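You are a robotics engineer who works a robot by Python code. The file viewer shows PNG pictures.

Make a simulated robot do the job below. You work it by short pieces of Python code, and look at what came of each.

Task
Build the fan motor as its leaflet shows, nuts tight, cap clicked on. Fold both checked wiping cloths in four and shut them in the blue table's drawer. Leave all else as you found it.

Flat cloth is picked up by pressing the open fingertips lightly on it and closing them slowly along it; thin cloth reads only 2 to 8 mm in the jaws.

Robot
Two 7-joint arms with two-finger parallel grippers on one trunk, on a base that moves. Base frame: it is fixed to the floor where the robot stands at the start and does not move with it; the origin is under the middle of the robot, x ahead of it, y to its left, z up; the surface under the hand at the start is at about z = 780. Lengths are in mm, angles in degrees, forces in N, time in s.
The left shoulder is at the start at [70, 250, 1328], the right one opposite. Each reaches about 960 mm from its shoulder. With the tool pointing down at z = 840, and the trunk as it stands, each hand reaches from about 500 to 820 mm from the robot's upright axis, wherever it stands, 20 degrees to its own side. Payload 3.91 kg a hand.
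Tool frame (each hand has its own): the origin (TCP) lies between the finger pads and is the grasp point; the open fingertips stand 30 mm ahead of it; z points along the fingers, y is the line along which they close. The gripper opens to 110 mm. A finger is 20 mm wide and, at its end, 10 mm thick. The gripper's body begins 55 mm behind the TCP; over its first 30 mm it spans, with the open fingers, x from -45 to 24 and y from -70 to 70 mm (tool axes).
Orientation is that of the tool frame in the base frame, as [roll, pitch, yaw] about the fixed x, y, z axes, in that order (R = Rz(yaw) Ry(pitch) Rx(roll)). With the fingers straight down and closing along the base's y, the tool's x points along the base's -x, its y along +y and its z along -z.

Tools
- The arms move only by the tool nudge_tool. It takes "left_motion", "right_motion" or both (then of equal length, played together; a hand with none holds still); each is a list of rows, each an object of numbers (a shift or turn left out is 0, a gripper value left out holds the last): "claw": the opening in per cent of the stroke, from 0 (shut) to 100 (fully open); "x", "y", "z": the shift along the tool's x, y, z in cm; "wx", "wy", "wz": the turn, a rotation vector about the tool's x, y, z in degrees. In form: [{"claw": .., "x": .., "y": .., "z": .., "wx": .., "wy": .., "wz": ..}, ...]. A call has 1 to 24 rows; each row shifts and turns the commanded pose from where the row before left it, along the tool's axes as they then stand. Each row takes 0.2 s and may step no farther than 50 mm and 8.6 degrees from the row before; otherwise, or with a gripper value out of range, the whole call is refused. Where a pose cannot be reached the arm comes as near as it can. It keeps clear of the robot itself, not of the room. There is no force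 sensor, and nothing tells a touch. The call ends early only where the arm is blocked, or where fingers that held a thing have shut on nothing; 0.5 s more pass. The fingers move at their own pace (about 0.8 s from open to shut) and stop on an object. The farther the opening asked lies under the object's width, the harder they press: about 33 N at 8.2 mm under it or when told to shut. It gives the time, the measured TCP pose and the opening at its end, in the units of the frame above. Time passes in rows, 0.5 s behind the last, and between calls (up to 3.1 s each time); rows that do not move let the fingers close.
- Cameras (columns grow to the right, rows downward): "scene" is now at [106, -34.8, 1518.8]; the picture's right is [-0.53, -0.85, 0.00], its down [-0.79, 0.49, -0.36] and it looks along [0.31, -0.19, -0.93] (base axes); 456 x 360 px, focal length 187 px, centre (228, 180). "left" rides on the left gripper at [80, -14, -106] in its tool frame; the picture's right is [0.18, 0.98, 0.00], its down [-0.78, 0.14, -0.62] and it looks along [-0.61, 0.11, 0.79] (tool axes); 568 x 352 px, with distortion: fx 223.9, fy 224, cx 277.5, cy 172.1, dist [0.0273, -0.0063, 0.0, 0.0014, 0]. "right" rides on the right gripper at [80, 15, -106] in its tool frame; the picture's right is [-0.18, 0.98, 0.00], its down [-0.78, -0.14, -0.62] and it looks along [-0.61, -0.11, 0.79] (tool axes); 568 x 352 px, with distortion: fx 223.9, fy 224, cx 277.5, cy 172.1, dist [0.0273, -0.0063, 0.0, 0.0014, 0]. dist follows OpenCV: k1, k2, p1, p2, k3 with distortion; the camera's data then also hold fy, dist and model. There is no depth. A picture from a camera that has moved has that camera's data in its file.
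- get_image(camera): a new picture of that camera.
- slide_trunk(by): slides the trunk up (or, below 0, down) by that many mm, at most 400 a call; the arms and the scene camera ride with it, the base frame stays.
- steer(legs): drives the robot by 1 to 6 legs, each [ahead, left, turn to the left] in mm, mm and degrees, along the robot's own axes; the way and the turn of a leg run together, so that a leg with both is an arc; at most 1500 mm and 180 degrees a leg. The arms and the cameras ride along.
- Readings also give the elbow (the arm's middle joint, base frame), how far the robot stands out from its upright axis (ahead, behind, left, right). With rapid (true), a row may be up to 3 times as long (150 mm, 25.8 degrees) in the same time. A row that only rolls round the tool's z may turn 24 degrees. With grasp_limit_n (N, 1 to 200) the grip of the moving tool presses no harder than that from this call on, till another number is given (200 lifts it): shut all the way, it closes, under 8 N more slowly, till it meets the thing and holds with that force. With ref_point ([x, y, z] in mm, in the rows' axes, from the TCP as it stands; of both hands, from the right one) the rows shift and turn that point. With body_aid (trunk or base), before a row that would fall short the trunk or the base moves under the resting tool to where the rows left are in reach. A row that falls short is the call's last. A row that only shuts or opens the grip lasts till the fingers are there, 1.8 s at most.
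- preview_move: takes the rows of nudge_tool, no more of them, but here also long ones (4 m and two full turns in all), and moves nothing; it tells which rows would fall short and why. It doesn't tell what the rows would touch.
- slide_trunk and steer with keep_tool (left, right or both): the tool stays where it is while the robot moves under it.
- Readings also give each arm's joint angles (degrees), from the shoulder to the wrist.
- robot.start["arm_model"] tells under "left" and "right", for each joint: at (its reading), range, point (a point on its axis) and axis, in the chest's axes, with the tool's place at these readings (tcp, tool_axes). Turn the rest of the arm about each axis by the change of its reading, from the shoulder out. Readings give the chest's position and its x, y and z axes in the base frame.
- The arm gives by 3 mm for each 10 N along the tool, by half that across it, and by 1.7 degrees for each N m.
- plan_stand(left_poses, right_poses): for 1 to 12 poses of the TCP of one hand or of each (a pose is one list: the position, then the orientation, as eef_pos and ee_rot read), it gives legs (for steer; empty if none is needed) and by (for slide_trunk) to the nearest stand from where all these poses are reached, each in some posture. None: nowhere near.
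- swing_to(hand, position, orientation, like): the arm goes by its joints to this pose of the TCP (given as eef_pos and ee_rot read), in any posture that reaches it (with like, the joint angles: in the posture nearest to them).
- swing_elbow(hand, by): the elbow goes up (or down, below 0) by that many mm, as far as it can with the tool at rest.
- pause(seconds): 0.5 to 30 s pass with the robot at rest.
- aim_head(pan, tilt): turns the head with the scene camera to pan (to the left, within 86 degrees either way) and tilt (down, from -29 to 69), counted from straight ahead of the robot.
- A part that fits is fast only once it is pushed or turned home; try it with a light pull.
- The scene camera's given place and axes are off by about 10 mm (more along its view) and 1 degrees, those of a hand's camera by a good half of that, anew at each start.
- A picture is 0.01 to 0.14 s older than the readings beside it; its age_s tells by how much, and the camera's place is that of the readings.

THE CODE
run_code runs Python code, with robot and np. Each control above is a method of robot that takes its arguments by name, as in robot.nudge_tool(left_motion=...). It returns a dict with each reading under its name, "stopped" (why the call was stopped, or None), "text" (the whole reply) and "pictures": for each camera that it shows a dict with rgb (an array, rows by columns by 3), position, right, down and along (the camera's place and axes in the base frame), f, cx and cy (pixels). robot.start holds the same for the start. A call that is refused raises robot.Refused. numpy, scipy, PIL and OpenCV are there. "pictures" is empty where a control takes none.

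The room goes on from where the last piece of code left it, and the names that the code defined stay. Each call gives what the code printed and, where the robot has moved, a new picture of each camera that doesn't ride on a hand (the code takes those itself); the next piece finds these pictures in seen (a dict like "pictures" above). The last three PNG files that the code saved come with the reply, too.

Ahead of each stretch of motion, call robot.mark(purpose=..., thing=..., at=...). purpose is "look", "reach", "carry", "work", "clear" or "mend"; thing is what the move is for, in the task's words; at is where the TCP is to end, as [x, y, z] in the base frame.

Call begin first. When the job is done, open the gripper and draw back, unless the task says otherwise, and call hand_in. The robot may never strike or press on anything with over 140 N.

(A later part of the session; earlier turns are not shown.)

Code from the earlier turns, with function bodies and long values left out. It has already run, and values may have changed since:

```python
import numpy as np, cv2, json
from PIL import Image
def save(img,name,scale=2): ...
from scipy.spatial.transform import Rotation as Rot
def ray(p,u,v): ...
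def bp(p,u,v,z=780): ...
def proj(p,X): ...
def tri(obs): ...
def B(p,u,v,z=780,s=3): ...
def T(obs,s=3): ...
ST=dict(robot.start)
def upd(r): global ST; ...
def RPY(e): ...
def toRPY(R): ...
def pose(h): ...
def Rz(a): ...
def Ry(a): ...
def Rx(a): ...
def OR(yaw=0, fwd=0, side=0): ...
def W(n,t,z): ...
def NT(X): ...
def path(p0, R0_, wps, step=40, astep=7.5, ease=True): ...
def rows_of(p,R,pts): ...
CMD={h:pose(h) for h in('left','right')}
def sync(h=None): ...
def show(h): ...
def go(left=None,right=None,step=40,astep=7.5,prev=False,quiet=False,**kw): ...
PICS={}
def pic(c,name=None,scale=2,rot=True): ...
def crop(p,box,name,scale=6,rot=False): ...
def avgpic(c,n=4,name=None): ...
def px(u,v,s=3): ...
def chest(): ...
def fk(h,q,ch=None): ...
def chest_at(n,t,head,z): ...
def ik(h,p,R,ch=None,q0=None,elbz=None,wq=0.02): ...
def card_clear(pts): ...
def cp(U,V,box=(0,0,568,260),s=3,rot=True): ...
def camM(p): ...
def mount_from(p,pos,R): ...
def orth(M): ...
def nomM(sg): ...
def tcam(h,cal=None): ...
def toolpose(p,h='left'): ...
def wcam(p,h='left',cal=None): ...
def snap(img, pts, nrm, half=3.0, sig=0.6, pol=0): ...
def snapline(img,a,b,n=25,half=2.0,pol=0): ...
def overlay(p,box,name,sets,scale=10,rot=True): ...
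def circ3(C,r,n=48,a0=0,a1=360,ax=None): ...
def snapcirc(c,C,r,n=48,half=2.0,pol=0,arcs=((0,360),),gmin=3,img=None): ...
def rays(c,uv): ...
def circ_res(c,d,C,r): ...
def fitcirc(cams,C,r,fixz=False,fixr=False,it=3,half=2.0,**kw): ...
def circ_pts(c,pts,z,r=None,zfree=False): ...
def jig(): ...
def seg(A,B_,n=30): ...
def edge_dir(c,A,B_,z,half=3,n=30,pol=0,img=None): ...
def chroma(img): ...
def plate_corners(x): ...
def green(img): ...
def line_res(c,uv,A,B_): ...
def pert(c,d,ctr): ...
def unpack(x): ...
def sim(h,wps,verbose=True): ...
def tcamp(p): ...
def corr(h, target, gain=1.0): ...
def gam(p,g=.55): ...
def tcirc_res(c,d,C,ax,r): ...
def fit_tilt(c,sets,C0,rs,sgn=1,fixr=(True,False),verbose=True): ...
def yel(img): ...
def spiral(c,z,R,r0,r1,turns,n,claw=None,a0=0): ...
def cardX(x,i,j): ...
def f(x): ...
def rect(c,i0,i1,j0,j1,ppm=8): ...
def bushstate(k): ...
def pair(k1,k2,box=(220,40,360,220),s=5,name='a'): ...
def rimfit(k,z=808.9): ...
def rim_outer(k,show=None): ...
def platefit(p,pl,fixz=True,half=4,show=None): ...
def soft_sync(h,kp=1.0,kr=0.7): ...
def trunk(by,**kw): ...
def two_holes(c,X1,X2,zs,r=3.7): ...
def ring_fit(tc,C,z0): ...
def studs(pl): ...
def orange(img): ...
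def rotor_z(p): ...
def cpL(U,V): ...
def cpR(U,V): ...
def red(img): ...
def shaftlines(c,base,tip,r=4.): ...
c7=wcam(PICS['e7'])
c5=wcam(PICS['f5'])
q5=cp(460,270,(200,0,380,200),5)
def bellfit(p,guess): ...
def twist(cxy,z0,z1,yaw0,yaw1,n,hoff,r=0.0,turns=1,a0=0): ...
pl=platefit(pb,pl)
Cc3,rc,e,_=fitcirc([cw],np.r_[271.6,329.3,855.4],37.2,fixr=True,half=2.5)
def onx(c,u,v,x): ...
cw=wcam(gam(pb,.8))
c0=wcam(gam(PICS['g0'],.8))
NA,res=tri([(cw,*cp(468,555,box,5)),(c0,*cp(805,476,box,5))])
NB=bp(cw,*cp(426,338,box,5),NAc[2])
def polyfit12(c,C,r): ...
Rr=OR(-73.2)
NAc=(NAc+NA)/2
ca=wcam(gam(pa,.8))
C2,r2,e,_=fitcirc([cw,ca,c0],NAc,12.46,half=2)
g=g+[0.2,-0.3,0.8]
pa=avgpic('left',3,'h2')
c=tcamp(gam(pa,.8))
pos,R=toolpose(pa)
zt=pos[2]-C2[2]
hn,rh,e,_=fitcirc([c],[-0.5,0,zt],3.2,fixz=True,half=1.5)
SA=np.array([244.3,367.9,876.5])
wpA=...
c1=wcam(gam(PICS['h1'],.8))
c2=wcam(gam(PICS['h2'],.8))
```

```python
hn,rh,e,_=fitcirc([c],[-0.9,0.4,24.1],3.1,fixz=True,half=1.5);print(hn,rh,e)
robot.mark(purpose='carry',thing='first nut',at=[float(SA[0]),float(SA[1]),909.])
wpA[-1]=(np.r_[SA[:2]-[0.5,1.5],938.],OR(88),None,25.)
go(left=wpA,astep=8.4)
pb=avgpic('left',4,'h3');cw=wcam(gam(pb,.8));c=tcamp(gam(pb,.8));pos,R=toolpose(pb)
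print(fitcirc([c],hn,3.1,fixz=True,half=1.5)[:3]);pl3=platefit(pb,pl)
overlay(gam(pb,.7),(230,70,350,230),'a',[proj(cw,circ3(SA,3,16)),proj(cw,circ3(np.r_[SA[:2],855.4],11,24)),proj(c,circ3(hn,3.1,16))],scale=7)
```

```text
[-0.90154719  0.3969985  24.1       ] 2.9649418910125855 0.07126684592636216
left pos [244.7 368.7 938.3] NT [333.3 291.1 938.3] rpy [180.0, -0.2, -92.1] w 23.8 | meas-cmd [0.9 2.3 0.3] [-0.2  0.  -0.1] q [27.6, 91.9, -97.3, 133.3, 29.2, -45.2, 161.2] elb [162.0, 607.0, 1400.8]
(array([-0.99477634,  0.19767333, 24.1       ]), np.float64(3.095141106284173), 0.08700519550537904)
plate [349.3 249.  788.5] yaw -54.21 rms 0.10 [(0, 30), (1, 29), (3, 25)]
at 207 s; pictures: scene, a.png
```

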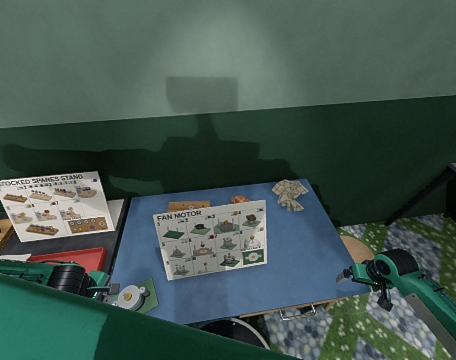

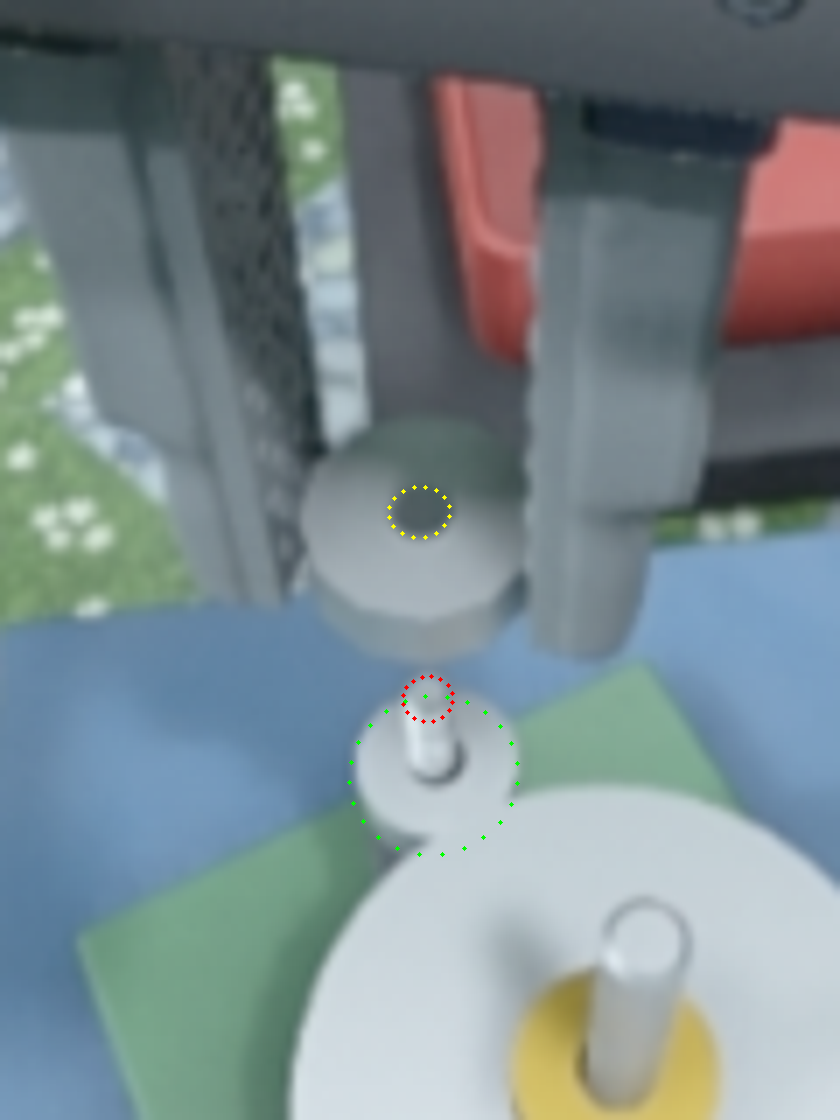

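```python
Ce,re_,e,_=fitcirc([cw],np.r_[SA[:2]+[0,1],855.4],11,fixz=True,half=2,arcs=((-20,200),));print('ear',Ce,re_,e)
crop(gam(pb,1.0),(275,108,303,142),'a',28,True)
Tt,res=tri([(cw,*cp(646,942,(230,70,350,230),7)),(wcam(PICS['g15']),*cp(414,153,(260,70,325,160),11)),(c5,*q5),(c7,*cp(427,333,(220,40,360,200),6))]);print('shaft tip',Tt,res)
```

```text
ear [244.45351651 369.71284912 855.4       ] 10.58031370922547 0.38627880974891254
shaft tip [271.10717232 330.26903593 911.94706971] [array([-0. , -0.1]), array([-0. ,  0.3]), array([ 0.3, -0.1]), array([-0.3, -0.2])]
at 207 s; pictures: a.png
```

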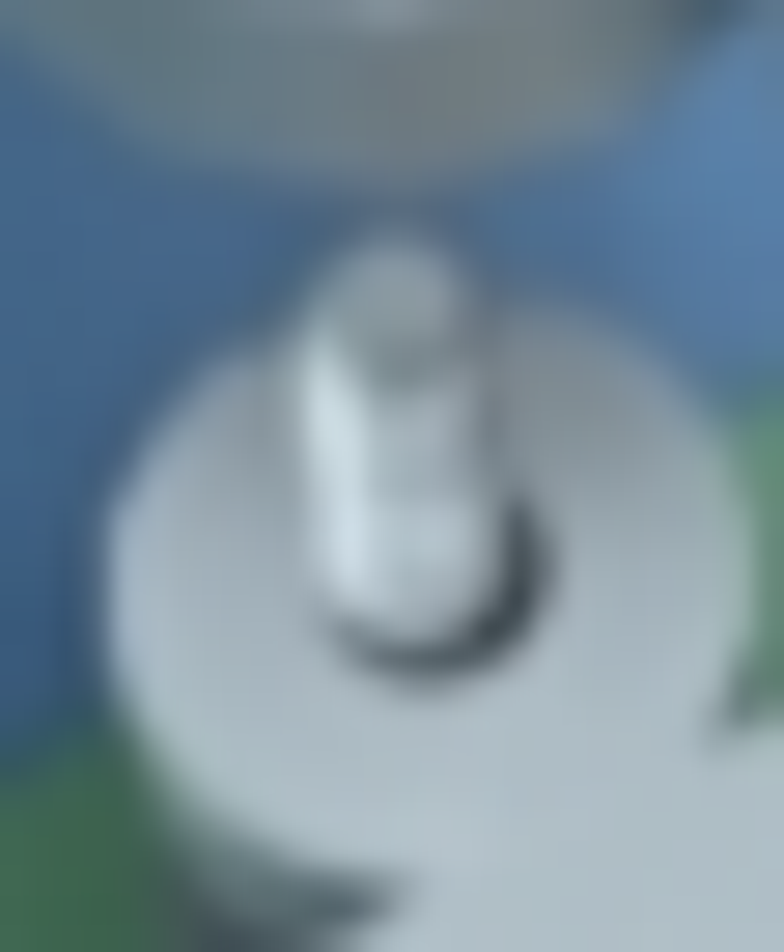

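```python
bx=(275,108,303,142)
for z in(874.5,876.5,878.5): print('tip',bp(cw,*cp(395,302,bx,28),z))
print('foot',bp(cw,*cp(408,557,bx,28),855.4))
print('nut bore bottom',pos+R@(hn+[0,0,9]))
g15=wcam(PICS['g15'])
print('other side: tip',bp(g15,*cp(495,650,(200,0,380,200),5),876.5),'bell',Cc3,'bell now',fitcirc([cw],Cc3+[0,1,0],37.2,fixr=True,half=3,arcs=((20,100),(150,250)))[:3])
```

```text
tip [243.90010405 369.86007166 874.5       ]
tip [244.14206961 368.86711233 876.5       ]
tip [244.38403517 367.87415299 878.5       ]
foot [243.55419325 370.2798036  855.4       ]
nut bore bottom [244.48202445 370.00530714 905.01747515]
other side: tip [244.600893   368.10453109 876.5       ] bell [272.41013407 329.22149385 855.2509135 ] bell now (array([271.44776872, 332.17807807, 856.02783704]), np.float64(37.20000000016377), 0.08096436147256683)
at 207 s; pictures: none, as the robot has not moved
```

```python
DEL=np.array([-1.39,0.2,0]);Rn=OR(88)
SAv=np.array([243.7,370.2,874.5])
xy=CMD['left'][0][:2]+[-0.6,0.4]
go(left=[(np.r_[xy,911.],Rn,None,12.)])
pb=avgpic('left',3,'h4');pos,R=toolpose(pb);cw=wcam(gam(pb,.8))
print('nut bore bottom',pos+R@(hn+[0,0,9]))
print('bell now',fitcirc([cw],[271.4,332.2,855.6],37.2,fixr=True,fixz=True,half=3,arcs=((20,100),(160,250)))[:3])
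overlay(gam(pb,.7),(230,70,350,200),'a',[proj(cw,circ3(SAv,3,16)),proj(cw,circ3(np.r_[SAv[:2],855.4],3,24))],scale=7)
```

```text
left pos [244.  368.9 911.5] NT [332.7 291.4 911.5] rpy [179.9, -0.3, -92.3] w 23.8 | meas-cmd [0.8 2.1 0.5] [-0.3  0.1 -0.3] q [26.3, 88.4, -98.0, 129.6, 26.7, -44.0, 163.2] elb [171.9, 604.9, 1379.9]
nut bore bottom [243.46555445 370.03030505 878.35853212]
bell now (array([271.20679344, 332.4486818 , 855.60016953]), np.float64(37.20075947775542), 0.14113667452193068)
at 208 s; pictures: scene, a.png
```

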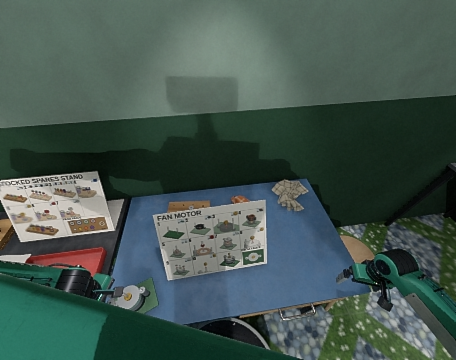

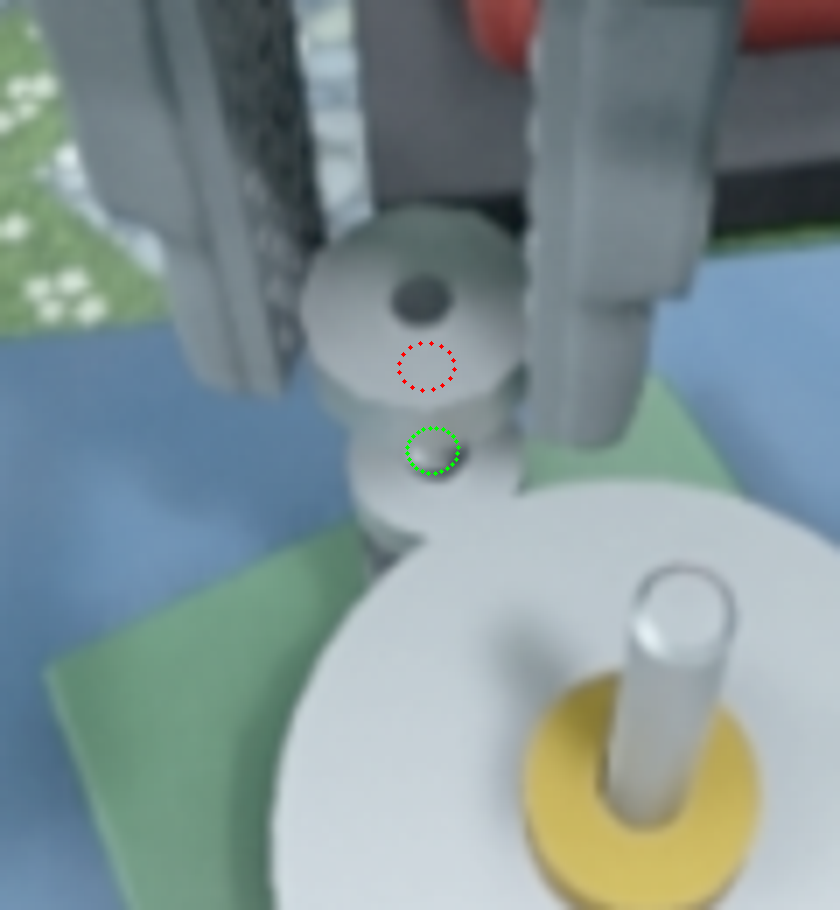

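```python
xy=xy+[0.1,0.3]
go(left=[(np.r_[xy,904.],Rn,None,2.)])
pb=avgpic('left',3,'h5')
pair('h4','h5',(255,115,325,185),7)
```

```text
left pos [244.4 369.3 903.7] NT [333.2 291.7 903.7] rpy [179.9, -0.2, -92.3] w 23.8 | meas-cmd [ 1.1  2.2 -0.3] [-0.2  0.1 -0.3] q [25.9, 87.4, -98.1, 128.4, 26.2, -43.7, 163.6] elb [175.0, 604.2, 1373.0]
at 209 s; pictures: scene, a.png
```

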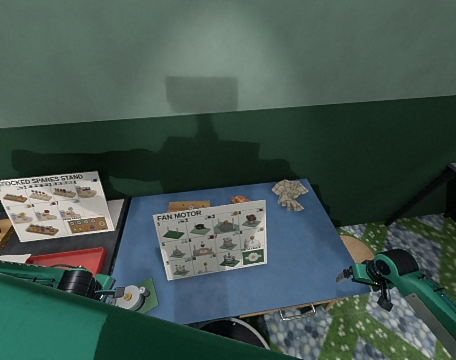

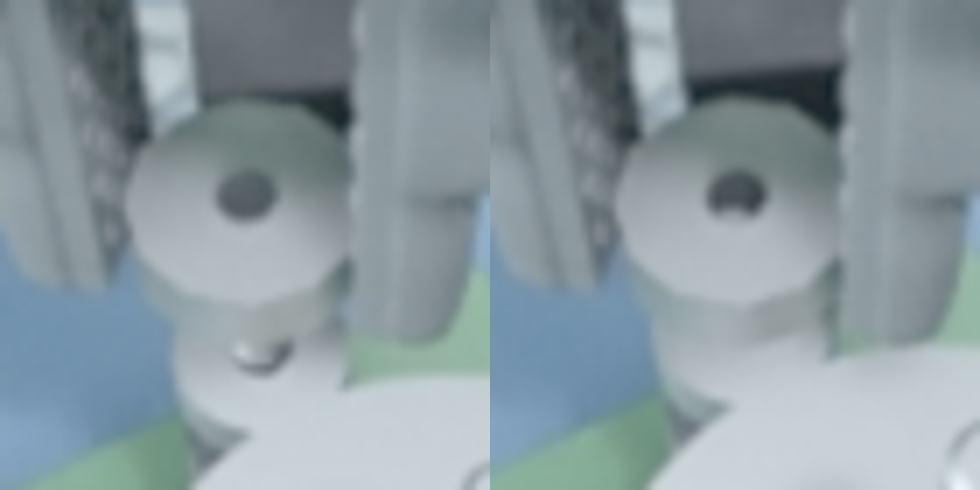

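```python
for z in(900.,896.,892.,889.):
    go(left=[(np.r_[xy,z],Rn,None,2.5)])
    if pose('left')[0][2]-z>1.3: break
pb=avgpic('left',3,'h6')
pair('h5','h6',(255,115,325,185),7)
```

```text
left pos [244.2 369.5 900. ] NT [333. 292. 900.] rpy [179.9, -0.3, -92.3] w 23.8 | meas-cmd [0.9 2.4 0. ] [-0.3  0.1 -0.3] q [25.7, 87.0, -98.2, 127.9, 25.9, -43.5, 163.8] elb [176.1, 604.0, 1370.1]
left pos [244.1 369.2 897.5] NT [332.9 291.7 897.5] rpy [180.0, -0.2, -92.3] w 23.8 | meas-cmd [0.8 2.1 1.5] [-0.2  0.  -0.3] q [25.5, 86.6, -98.2, 127.5, 25.5, -43.4, 164.1] elb [176.8, 604.1, 1367.7]
at 211 s; pictures: scene, a.png
```

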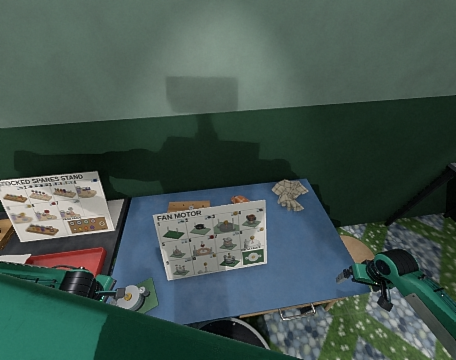

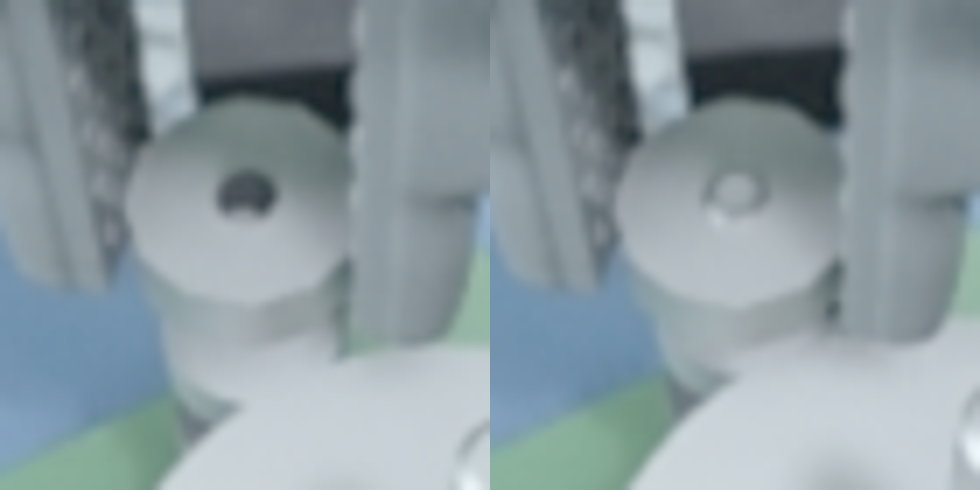

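```python
robot.mark(purpose='work',thing='first nut',at=[244.,369.,889.])
hoff=(hn-DEL)*[1,1,0]
axis=CMD['left'][0][:2]+(Rn@hoff)[:2]
def screw(axis,hoff,y0,y1,z0,z1,st=8.3):
    n=int(np.ceil(abs(y1-y0)/st));out=[]
    for i in range(1,n+1):
        s=i/n;Ry_=OR(y0+(y1-y0)*s);out.append((np.r_[axis-(Ry_@hoff)[:2],z0+(z1-z0)*s],Ry_,None))
    return out
go(left=screw(axis,hoff,88,-12,895.5,894.5),astep=8.5)
pb=avgpic('left',3,'h7');pl4=platefit(pb,pl)
pair('h6','h7',(255,115,325,185),7)
```

```text
left pos [244.2 368.2 897.1] NT [332.7 290.7 897.1] rpy [179.9, -0.1, 168.0] w 23.8 | meas-cmd [0.7 1.9 2.6] [ 0.1  0.1 -0. ] q [35.1, 86.3, -108.0, 127.7, 25.2, -43.8, 65.5] elb [181.8, 603.1, 1366.8]
plate [349.3 247.6 788.5] yaw -54.42 rms 0.18 [(0, 46), (1, 46), (2, 18), (3, 6)]
at 214 s; pictures: scene, a.png
```

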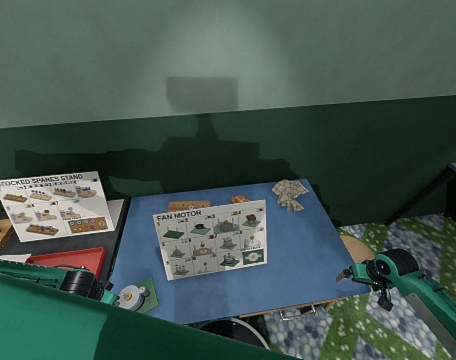

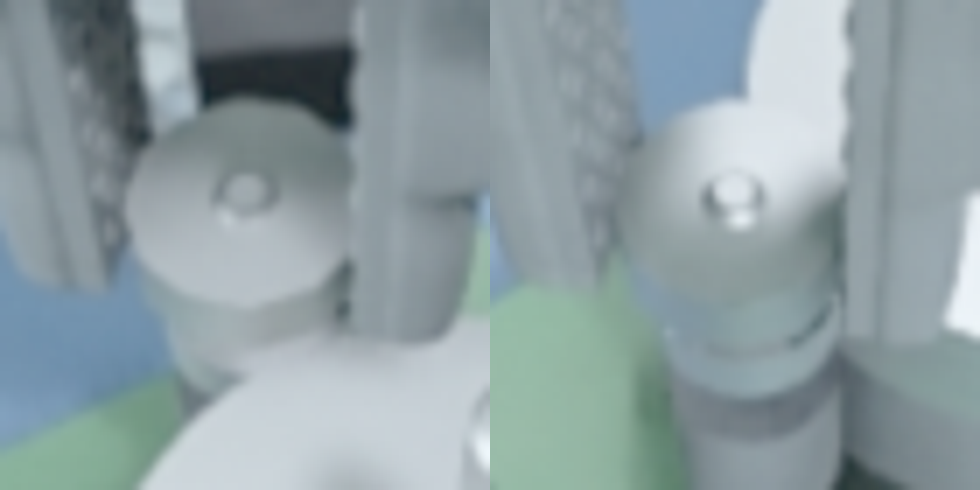

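```python
go(left=screw(axis,hoff,-12,-125,894.5,894.0),astep=8.5)
pb=avgpic('left',3,'h8');pl4=platefit(pb,pl)
go(left=screw(axis,hoff,-125,-232,894.0,893.5),astep=8.5)
pb=avgpic('left',3,'h9');pl4=platefit(pb,pl)
pair('h8','h9',(255,115,325,185),7)
print(ST.get("left joints allow a turn about the tool's z of"))
```

```text
left pos [243.3 367.6 896.5] NT [331.7 290.4 896.5] rpy [179.9, -0.2, 55.3] w 23.8 | meas-cmd [0.7 1.3 2.5] [ 0.1 -0.2  0.3] q [36.6, 86.2, -109.9, 127.7, 24.4, -43.7, -46.6] elb [181.8, 603.1, 1366.8]
plate [347.5 247.5 788.5] yaw -54.51 rms 0.13 [(0, 46), (1, 6), (2, 17), (3, 46)]
left pos [243.1 368.6 896.3] NT [331.7 291.4 896.3] rpy [-179.9, 0.0, -51.6] w 23.8 | meas-cmd [0.2 1.5 2.8] [ 0.1 -0.1  0.4] q [45.3, 85.9, -118.9, 127.5, 24.0, -43.2, -152.5] elb [187.1, 602.0, 1369.0]
plate [347.6 248.9 788.5] yaw -54.56 rms 0.11 [(0, 26), (1, 15), (3, 32)]
[20.0, -320.0]
at 220 s; pictures: scene, a.png
```

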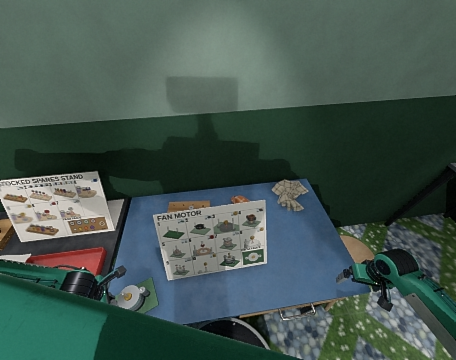

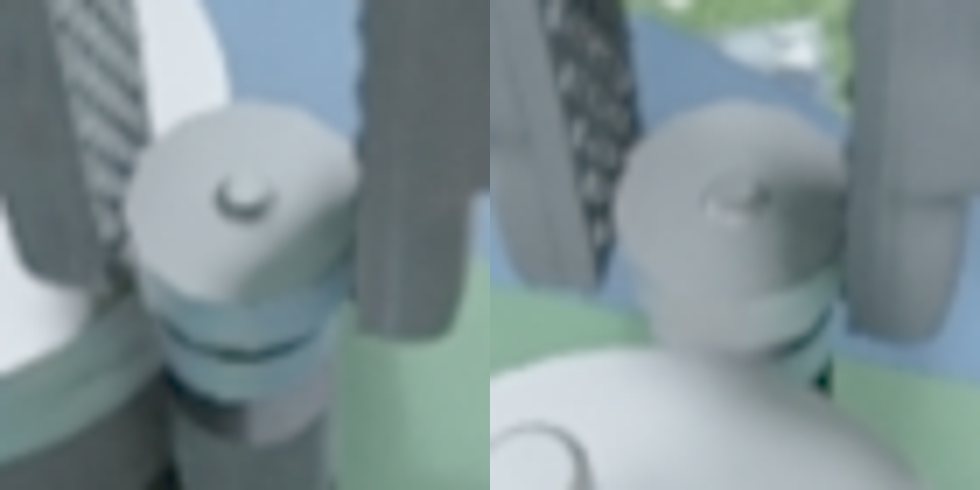

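```python
p0,Rc=CMD['left']
go(left=[(np.r_[p0[:2],898.3],Rc,None,2.5)])
pb=avgpic('left',6,'h10')
for k in('h5','h6','h7','h8','h9','h10'):
    c=tcamp(gam(PICS[k],.8));pos,R=toolpose(PICS[k])
    print(k,pos.round(1),fitcirc([c],hn,12.4,fixz=True,half=1.5,arcs=((-50,50),(130,230)),gmin=1.5)[:3])
box=(272,135,308,172);s=13
ims=[np.array(Image.fromarray(PICS[k]['rgb']).crop(box).resize((36*s,37*s),Image.BICUBIC).rotate(180)) for k in('h6','h7','h8','h10')]
im=np.vstack([np.hstack(ims[:2]),np.hstack(ims[2:])]).astype(float);Image.fromarray(np.clip((im-30)*1.7,0,255).astype(np.uint8)).save('a.png')
```

```text
left pos [243.1 368.6 896.4] NT [331.7 291.4 896.4] rpy [-179.9, 0.0, -52.1] w 23.8 | meas-cmd [ 0.2  1.5 -1.9] [ 0.1 -0.1 -0.1] q [45.3, 85.9, -118.9, 127.6, 24.0, -43.3, -153.0] elb [187.1, 602.0, 1369.0]
h5 [244.4 369.7 903.6] (array([-1.03859432,  0.10808806, 24.1       ]), np.float64(12.392508825855971), 0.18857274082001185)
h6 [244.  369.6 897.4] (array([-0.84059526,  0.04732391, 24.1       ]), np.float64(12.450372320309777), 0.26535993810342307)
h7 [244.4 368.3 897. ] (array([-0.75357666,  0.43198972, 24.1       ]), np.float64(12.220774696581197), 0.28886475318396587)
h8 [243.2 368.  896.5] (array([-7.73857409e-01,  1.26657810e-02,  2.41000000e+01]), np.float64(12.32617660149092), 0.26678632419923354)
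h9 [243.  368.9 896.2] (array([-0.86333768,  0.2859934 , 24.1       ]), np.float64(12.285474456017338), 0.2163098873520158)
h10 [243.1 369.2 896.2] (array([-0.85036688,  0.25061953, 24.1       ]), np.float64(12.279787333984325), 0.2615812172211404)
at 220 s; pictures: scene, a.png
```

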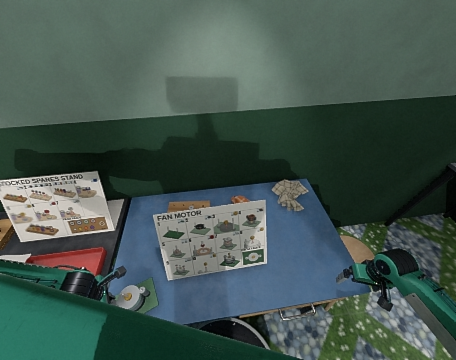

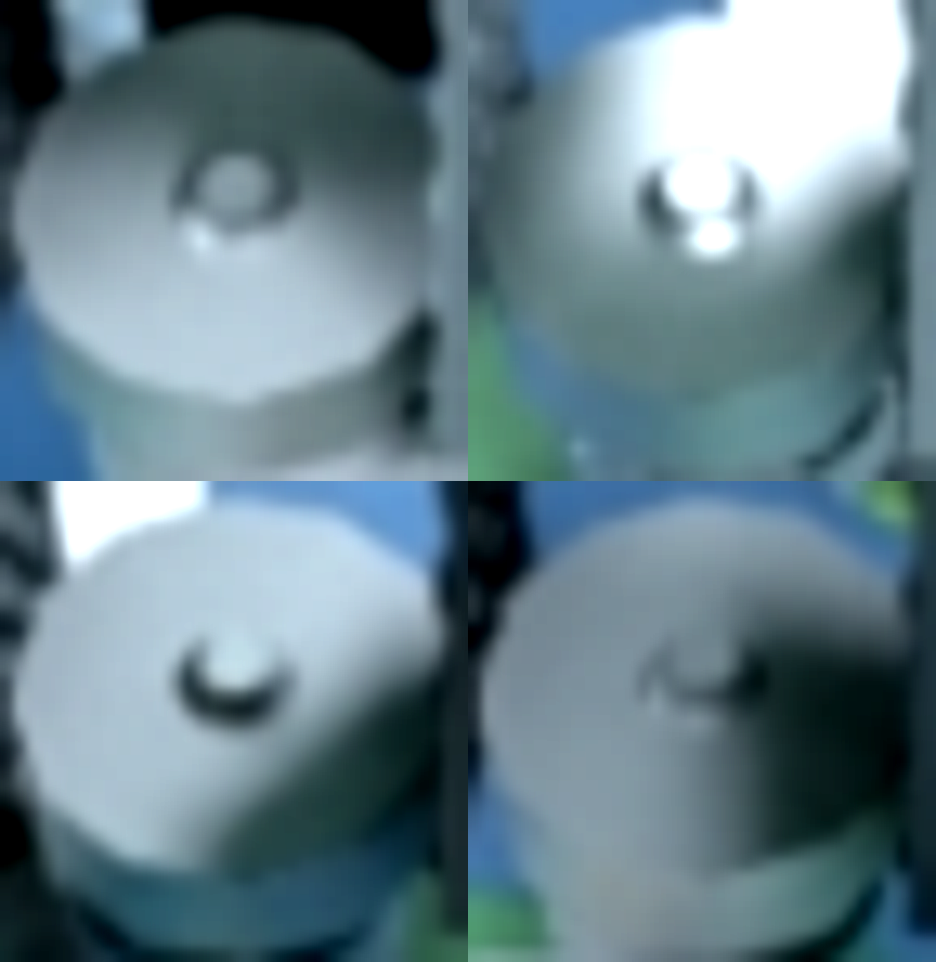

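```python
def truepl(k):
    p=PICS[k];pos,R=toolpose(p);q=platefit(p,pl);return (q[:3]-R@DEL).round(2),round(q[3],2)
for k in('g15','h3','h7','h8','h9'): print(k,truepl(k))
print('axis cmd',axis)
def rollrows(a):
    n=int(np.ceil(abs(a)/23.9));return [{'wz':a/n} for _ in range(n)]
def play(rows,h='left',quiet=False):
    p_,R_=CMD[h]
    for r_ in rows:
        p_=p_+R_@(10*np.array([r_.get(k,0) for k in'xyz']));R_=R_@Rot.from_rotvec(np.radians([r_.get(k,0) for k in('wx','wy','wz')])).as_matrix()
    r=upd(robot.nudge_tool(**{h+'_motion':rows}));CMD[h]=(p_,R_)
    if r['stopped']:
        print('STOPPED',r['stopped'],r['text'][:500]);show(h);sync(h)
    elif not quiet: show(h)
    return r
def shiftrow(target,h='left',**kw):
    d=CMD[h][1].T@(np.array(target)-CMD[h][0])/10
    return dict(x=float(d[0]),y=float(d[1]),z=float(d[2]),**kw)
AX=np.array([243.0,366.6])
# finish this stroke, let go, centre the wrist's axis on the stud and wind back
play([shiftrow(np.r_[CMD['left'][0][:2],896.0])]+rollrows(10)+[{'claw':34/1.1}],quiet=True)
play([shiftrow(np.r_[AX,896.8])]+rollrows(-330))
pb=avgpic('left',3,'i0');c=tcamp(gam(pb,.8))
print(fitcirc([c],[-1.4,0.2,24.6],12.4,fixz=True,half=2,gmin=1.5)[:3])
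crop(gam(pb,.7),(230,90,350,200),'a',7,True)
```

```text
plate [349.3 246.6 788.5] yaw -54.30 rms 0.11 [(0, 46), (1, 32), (2, 4), (3, 46)]
g15 (array([271.18, 331.23, 788.47]), np.float64(-54.3))
plate [349.3 249.  788.5] yaw -54.21 rms 0.10 [(0, 30), (1, 29), (3, 25)]
h3 (array([271.39, 330.91, 788.47]), np.float64(-54.21))
plate [349.3 247.6 788.5] yaw -54.42 rms 0.18 [(0, 46), (1, 46), (2, 18), (3, 6)]
h7 (array([270.23, 331.09, 788.47]), np.float64(-54.42))
plate [347.5 247.5 788.5] yaw -54.51 rms 0.13 [(0, 46), (1, 6), (2, 17), (3, 46)]
h8 (array([270.55, 331.64, 788.47]), np.float64(-54.51))
plate [347.6 248.9 788.5] yaw -54.56 rms 0.11 [(0, 26), (1, 15), (3, 32)]
h9 (array([270.66, 330.82, 788.47]), np.float64(-54.56))
axis cmd [243.08607475 366.61871989]
left pos [243.8 368.7 897.9] NT [332.4 291.3 897.9] rpy [180.0, -0.3, -91.9] w 33.8 | meas-cmd [0.8 2.1 1.1] [-0.3  0.   0.1] q [25.8, 86.7, -98.5, 127.7, 25.5, -43.4, 164.6] elb [177.1, 604.1, 1368.9]
(array([-0.35153165, -0.11638673, 24.6       ]), np.float64(12.24575716412294), 0.33383405695252927)
at 225 s; pictures: scene, a.png
```

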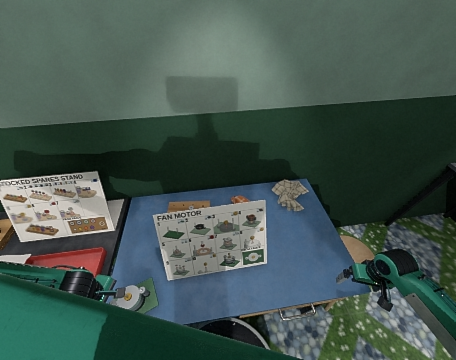

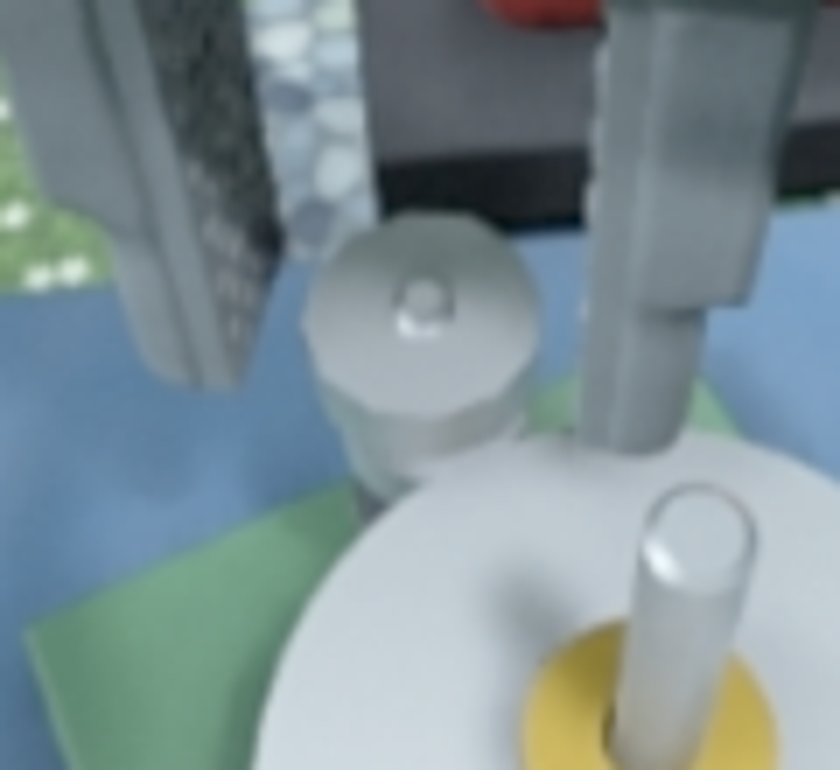

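```python
LOG=[]
def stroke(dz=-0.8,ang=330):
    z0=pose('left')[0][2]
    r=play([{'claw':0},{'z':-dz/10}]+rollrows(ang),quiet=True)
    p_,R_=pose('left');rv=np.degrees(Rot.from_matrix(R_@CMD['left'][1].T).as_rotvec())
    print('z %.1f -> %.1f'%(z0,p_[2]),'meas-cmd',(p_-CMD['left'][0]).round(1),rv.round(1),'w',ST['left_grip_width'],'q7',ST['left_joint angles'][6],r['stopped'])
    return z0-p_[2]
def rewind(z,ang=330):
    play([{'claw':34/1.1},shiftrow(np.r_[AX,z])]+rollrows(-ang),quiet=True)
stroke()
pb=avgpic('left',3,'i1');print(truepl('i1'))
crop(gam(pb,.7),(230,90,350,200),'a',7,True)
```

```text
z 897.9 -> 896.6 meas-cmd [0.6 2.  0.6] [ 0.1 -0.2 -0.2] w 23.2 q7 -163.9 None
plate [348.2 249.2 788.5] yaw -54.45 rms 0.11 [(0, 26), (1, 18), (3, 34)]
(array([270.95, 331.07, 788.46]), np.float64(-54.45))
at 229 s; pictures: scene, a.png
```

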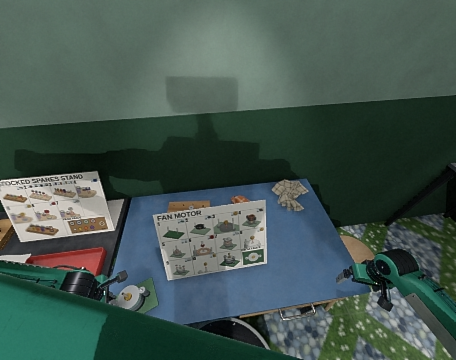

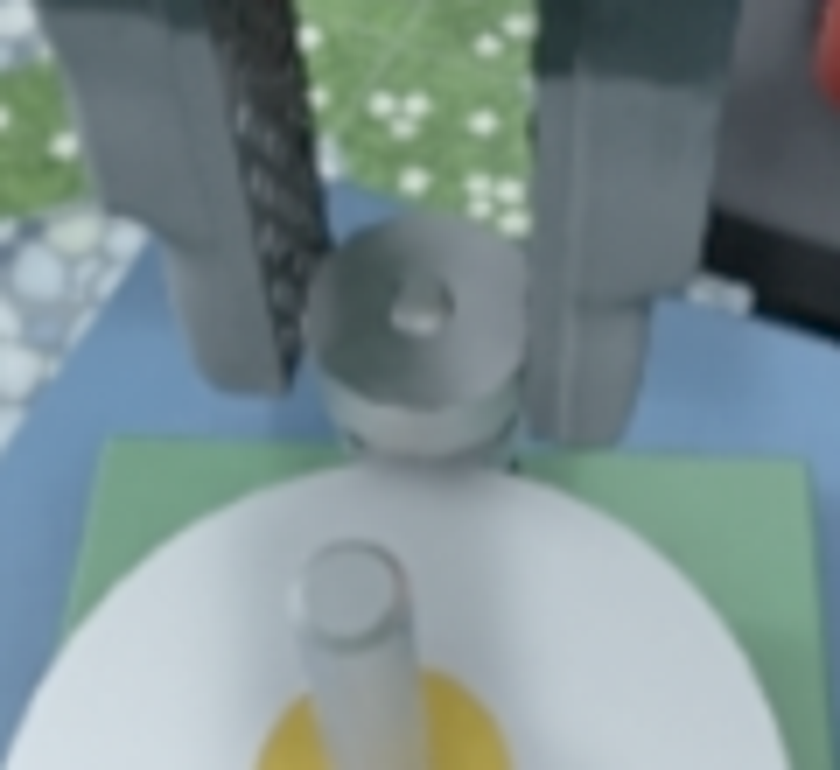

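```python
ntop=870.8
for i in range(3):
    rewind(ntop+24.4)
    d=stroke();ntop-=d
    pb=avgpic('left',2,'i2');tp=truepl('i2');print(i,'nut top',round(ntop,1),tp)
    rv=np.degrees(Rot.from_matrix(pose('left')[1]@CMD['left'][1].T).as_rotvec())
    if abs(tp[1]+54.45)>1 or rv[2]>0.7 or d<0.7: break
crop(gam(pb,.7),(230,90,350,200),'a',7,True)
```

```text
z 895.4 -> 894.9 meas-cmd [0.4 1.4 0.5] [ 0.  -0.1 -0.2] w 22.2 q7 -163.1 None
plate [348.  248.9 788.5] yaw -54.44 rms 0.10 [(0, 26), (1, 18), (3, 35)]
0 nut top 870.3 (array([270.77, 330.8 , 788.46]), np.float64(-54.44))
at 236 s; pictures: scene, a.png
```

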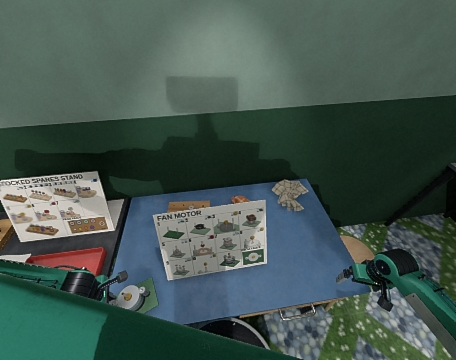

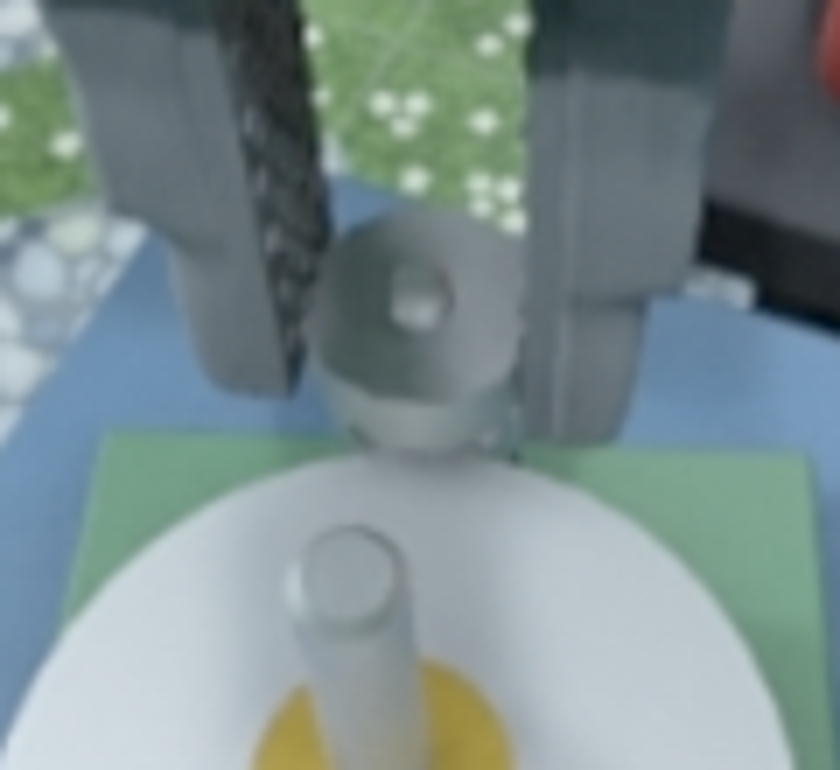

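```python
def nutheight(k,stud,z0):
    p=PICS[k];cw=wcam(gam(p,.8));pos,R=toolpose(p);S_=np.r_[stud[:2],z0]+R@DEL
    C,r,e,E=fitcirc([cw],S_,12.35,fixz=True,half=2,gmin=1.5)
    d=C-cw['position'];hd=d[:2]/np.linalg.norm(d[:2]);s=((S_-cw['position'])[:2]@hd)/np.linalg.norm(d[:2])
    return round((cw['position']+s*d)[2],2),round(r,2),round(e,2),(cw['position']+s*d-S_)[:2].round(2)
rewind(869.5+24.6)
pb=avgpic('left',4,'i3')
SAt=np.array([243.7,368.7])
for k,z in(('h6',873.4),('i0',872.1),('i3',869.5)): print(k,nutheight(k,SAt,z),truepl(k))
pair('i0','i3',(260,115,325,185),7)
```

```text
plate [349.2 249.6 788.5] yaw -54.21 rms 0.12 [(0, 21), (1, 29), (3, 20)]
h6 (np.float64(873.57), np.float64(12.34), 0.31, array([0.37, 0.09])) (array([271.12, 331.45, 788.47]), np.float64(-54.21))
plate [349.2 249.4 788.5] yaw -54.14 rms 0.13 [(0, 23), (1, 29), (3, 17)]
i0 (np.float64(872.6), np.float64(12.35), 0.36, array([0.28, 0.07])) (array([271.14, 331.31, 788.47]), np.float64(-54.14))
plate [349.4 249.4 788.5] yaw -54.10 rms 0.11 [(0, 23), (1, 29), (3, 16)]
i3 (np.float64(870.58), np.float64(12.42), 0.34, array([0.53, 0.12])) (array([271.39, 331.32, 788.47]), np.float64(-54.1))
at 240 s; pictures: scene, a.png
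```

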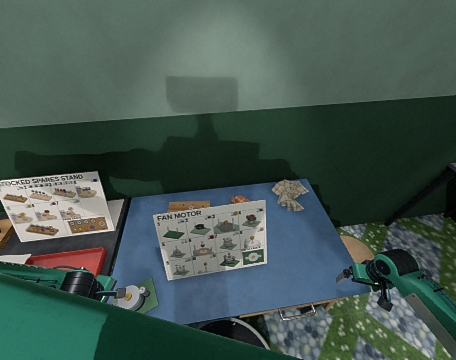

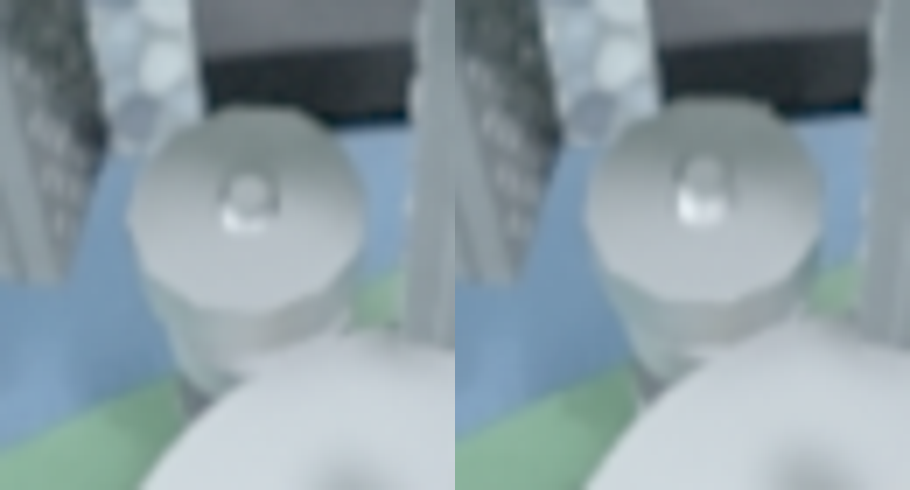

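```python
ntop=870.6
def cyc(stud,ntop,key='i4'):
    stroke()
    rv=np.degrees(Rot.from_matrix(pose('left')[1]@CMD['left'][1].T).as_rotvec())
    rewind(ntop-1.0+24.9)
    avgpic('left',3,key);h=nutheight(key,stud,ntop-1);tp=truepl(key);print('  nut',h,'plate',tp)
    return h[0],rv[2],tp
for i in range(4):
    nt,tq,tp=cyc(SAt,ntop);d=ntop-nt;ntop=nt
    if abs(tp[1]+54.15)>1 or tq>0.7 or d<0.3: break
crop(gam(PICS['i4'],.7),(230,90,350,200),'a',7,True)
```

```text
z 895.1 -> 894.0 meas-cmd [0.6 1.6 0.7] [-0.1 -0.3 -0.1] w 23.5 q7 -163.6 None
plate [349.3 249.5 788.5] yaw -54.12 rms 0.10 [(0, 23), (1, 30), (3, 16)]
  nut (np.float64(869.76), np.float64(12.33), 0.32, array([0.34, 0.08])) plate (array([271.18, 331.47, 788.47]), np.float64(-54.12))
z 894.8 -> 894.9 meas-cmd [0.6 1.5 1.2] [ 0.1 -0.2  0.6] w 22.8 q7 -162.2 None
plate [349.2 249.5 788.5] yaw -54.14 rms 0.09 [(0, 23), (1, 29), (3, 15)]
  nut (np.float64(869.15), np.float64(12.34), 0.38, array([0.3 , 0.07])) plate (array([271.12, 331.35, 788.47]), np.float64(-54.14))
z 894.1 -> 893.9 meas-cmd [0.5 1.3 1. ] [-0.1 -0.2 -0.2] w 22.5 q7 -163.5 None
plate [349.2 249.9 788.5] yaw -53.90 rms 0.11 [(0, 23), (1, 29), (3, 15)]
  nut (np.float64(869.65), np.float64(12.4), 0.35, array([0.14, 0.03])) plate (array([271.02, 331.76, 788.47]), np.float64(-53.9))
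at 263 s; pictures: scene, a.png
```

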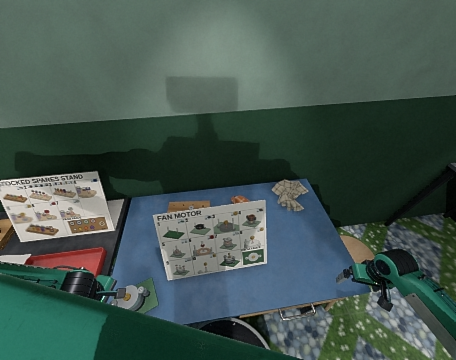

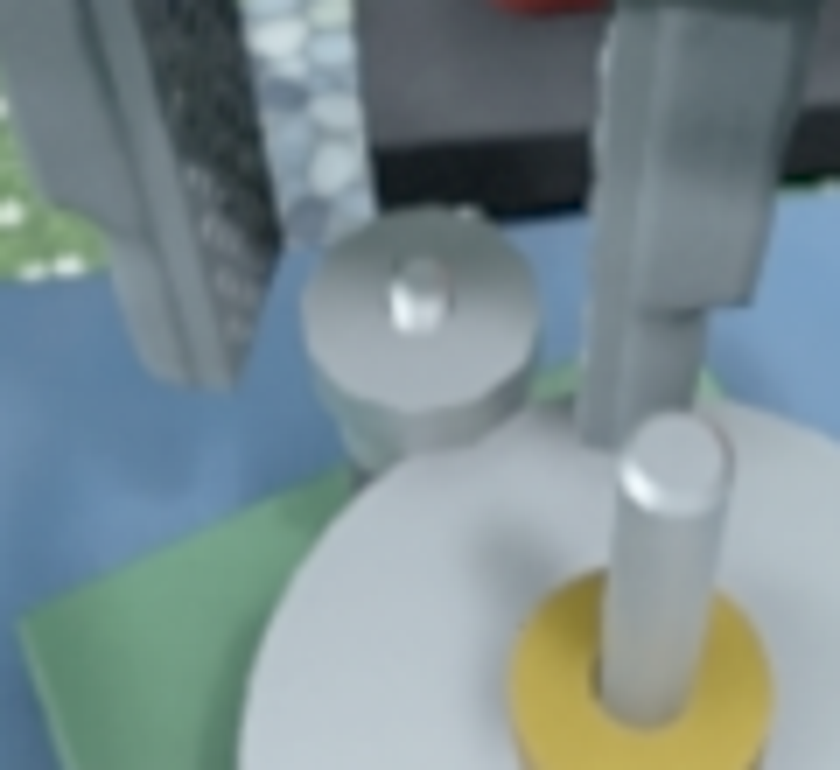

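```python
def flats(k,zt):
    p=PICS[k];c=tcamp(gam(p,.8));pos,R=toolpose(p)
    C,r,e,E=fitcirc([c],[-1.2,0.2,zt],12.35,fixz=True,half=2,gmin=1.5,arcs=((-55,55),(125,235)),n=120)
    X=np.array([bp(c,u,v,zt) for u,v in E[0]])-C;a=np.arctan2(X[:,1],X[:,0]);rr=np.hypot(X[:,0],X[:,1])
    A=np.c_[np.ones_like(a),np.cos(a),np.sin(a),np.cos(12*a),np.sin(12*a)]
    k_=np.linalg.lstsq(A,rr,rcond=None)[0]
    return 'vertex in tool %.1f amp %.2f'%(np.degrees(np.arctan2(k_[4],k_[3]))/12,np.hypot(k_[3],k_[4])),C.round(1)
for k in('h3','h6','i0','i1','i2','i3','i4'): print(k,flats(k,25))
def tw():
    p_,R_=pose('left');return np.degrees(Rot.from_matrix(R_@CMD['left'][1].T).as_rotvec()).round(2),(p_-CMD['left'][0]).round(1),ST['left_grip_width']
print('open',tw())
play([{'claw':0}],quiet=True);avgpic('left',3,'j0');print('closed',tw(),flats('j0',24.5))
for i in range(3):
    play([{'wz':8}],quiet=True);avgpic('left',3,'j%d'%(i+1));print(8*(i+1),tw(),flats('j%d'%(i+1),24.5),truepl('j%d'%(i+1)))
box=(268,130,312,175);s=11
ims=[np.array(Image.fromarray(gam(PICS[k],.8)['rgb']).crop(box).resize((44*s,45*s),Image.BICUBIC).rotate(180)) for k in('j0','j1','j2','j3')]
Image.fromarray(np.vstack([np.hstack(ims[:2]),np.hstack(ims[2:])])).save('a.png')
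```

```text
h3 ('vertex in tool 13.6 amp 0.15', array([-1.5,  0.3, 25. ]))
h6 ('vertex in tool 14.7 amp 0.12', array([-1.4,  0.3, 25. ]))
i0 ('vertex in tool 10.5 amp 0.14', array([-0.6, -0.1, 25. ]))
i1 ('vertex in tool 11.7 amp 0.08', array([-1.2, -0.2, 25. ]))
i2 ('vertex in tool 9.2 amp 0.13', array([-1.8,  0. , 25. ]))
i3 ('vertex in tool 6.8 amp 0.16', array([-1.7, -0.1, 25. ]))
i4 ('vertex in tool -3.9 amp 0.12', array([-1.3,  0.2, 25. ]))
open (array([-0.3 ,  0.01, -0.  ]), array([0.8, 2.4, 1.1]), 34.5)
closed (array([-0.3 ,  0.01,  0.1 ]), array([0.9, 2.5, 0.7]), 23.8) ('vertex in tool -2.2 amp 0.17', array([-1. ,  0.2, 24.5]))
plate [349.2 249.5 788.5] yaw -54.26 rms 0.10 [(0, 23), (1, 29), (2, 12), (3, 14)]
8 (array([-0.28,  0.15, -0.  ]), array([1. , 1.7, 0.8]), 23.2) ('vertex in tool 15.0 amp 0.18', array([-1.7,  0.4, 24.5])) (array([270.97, 331.45, 788.47]), np.float64(-54.26))
plate [349.5 249.4 788.5] yaw -54.24 rms 0.09 [(0, 25), (1, 29), (2, 21), (3, 11)]
16 (array([-0.25,  0.19, -0.  ]), array([1. , 1.9, 0.9]), 22.2) ('vertex in tool 5.5 amp 0.15', array([-1.4,  0.4, 24.5])) (array([271.03, 331.43, 788.47]), np.float64(-54.24))
plate [349.5 249.3 788.5] yaw -54.25 rms 0.13 [(0, 27), (1, 29), (2, 17), (3, 9)]
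24 (array([-0.14,  0.18,  0.9 ]), array([1.1, 2.2, 0.9]), 22.5) ('vertex in tool 4.1 amp 0.24', array([-1. ,  0.4, 24.5])) (array([270.89, 331.31, 788.47]), np.float64(-54.25))
at 266 s; pictures: scene, a.png
```

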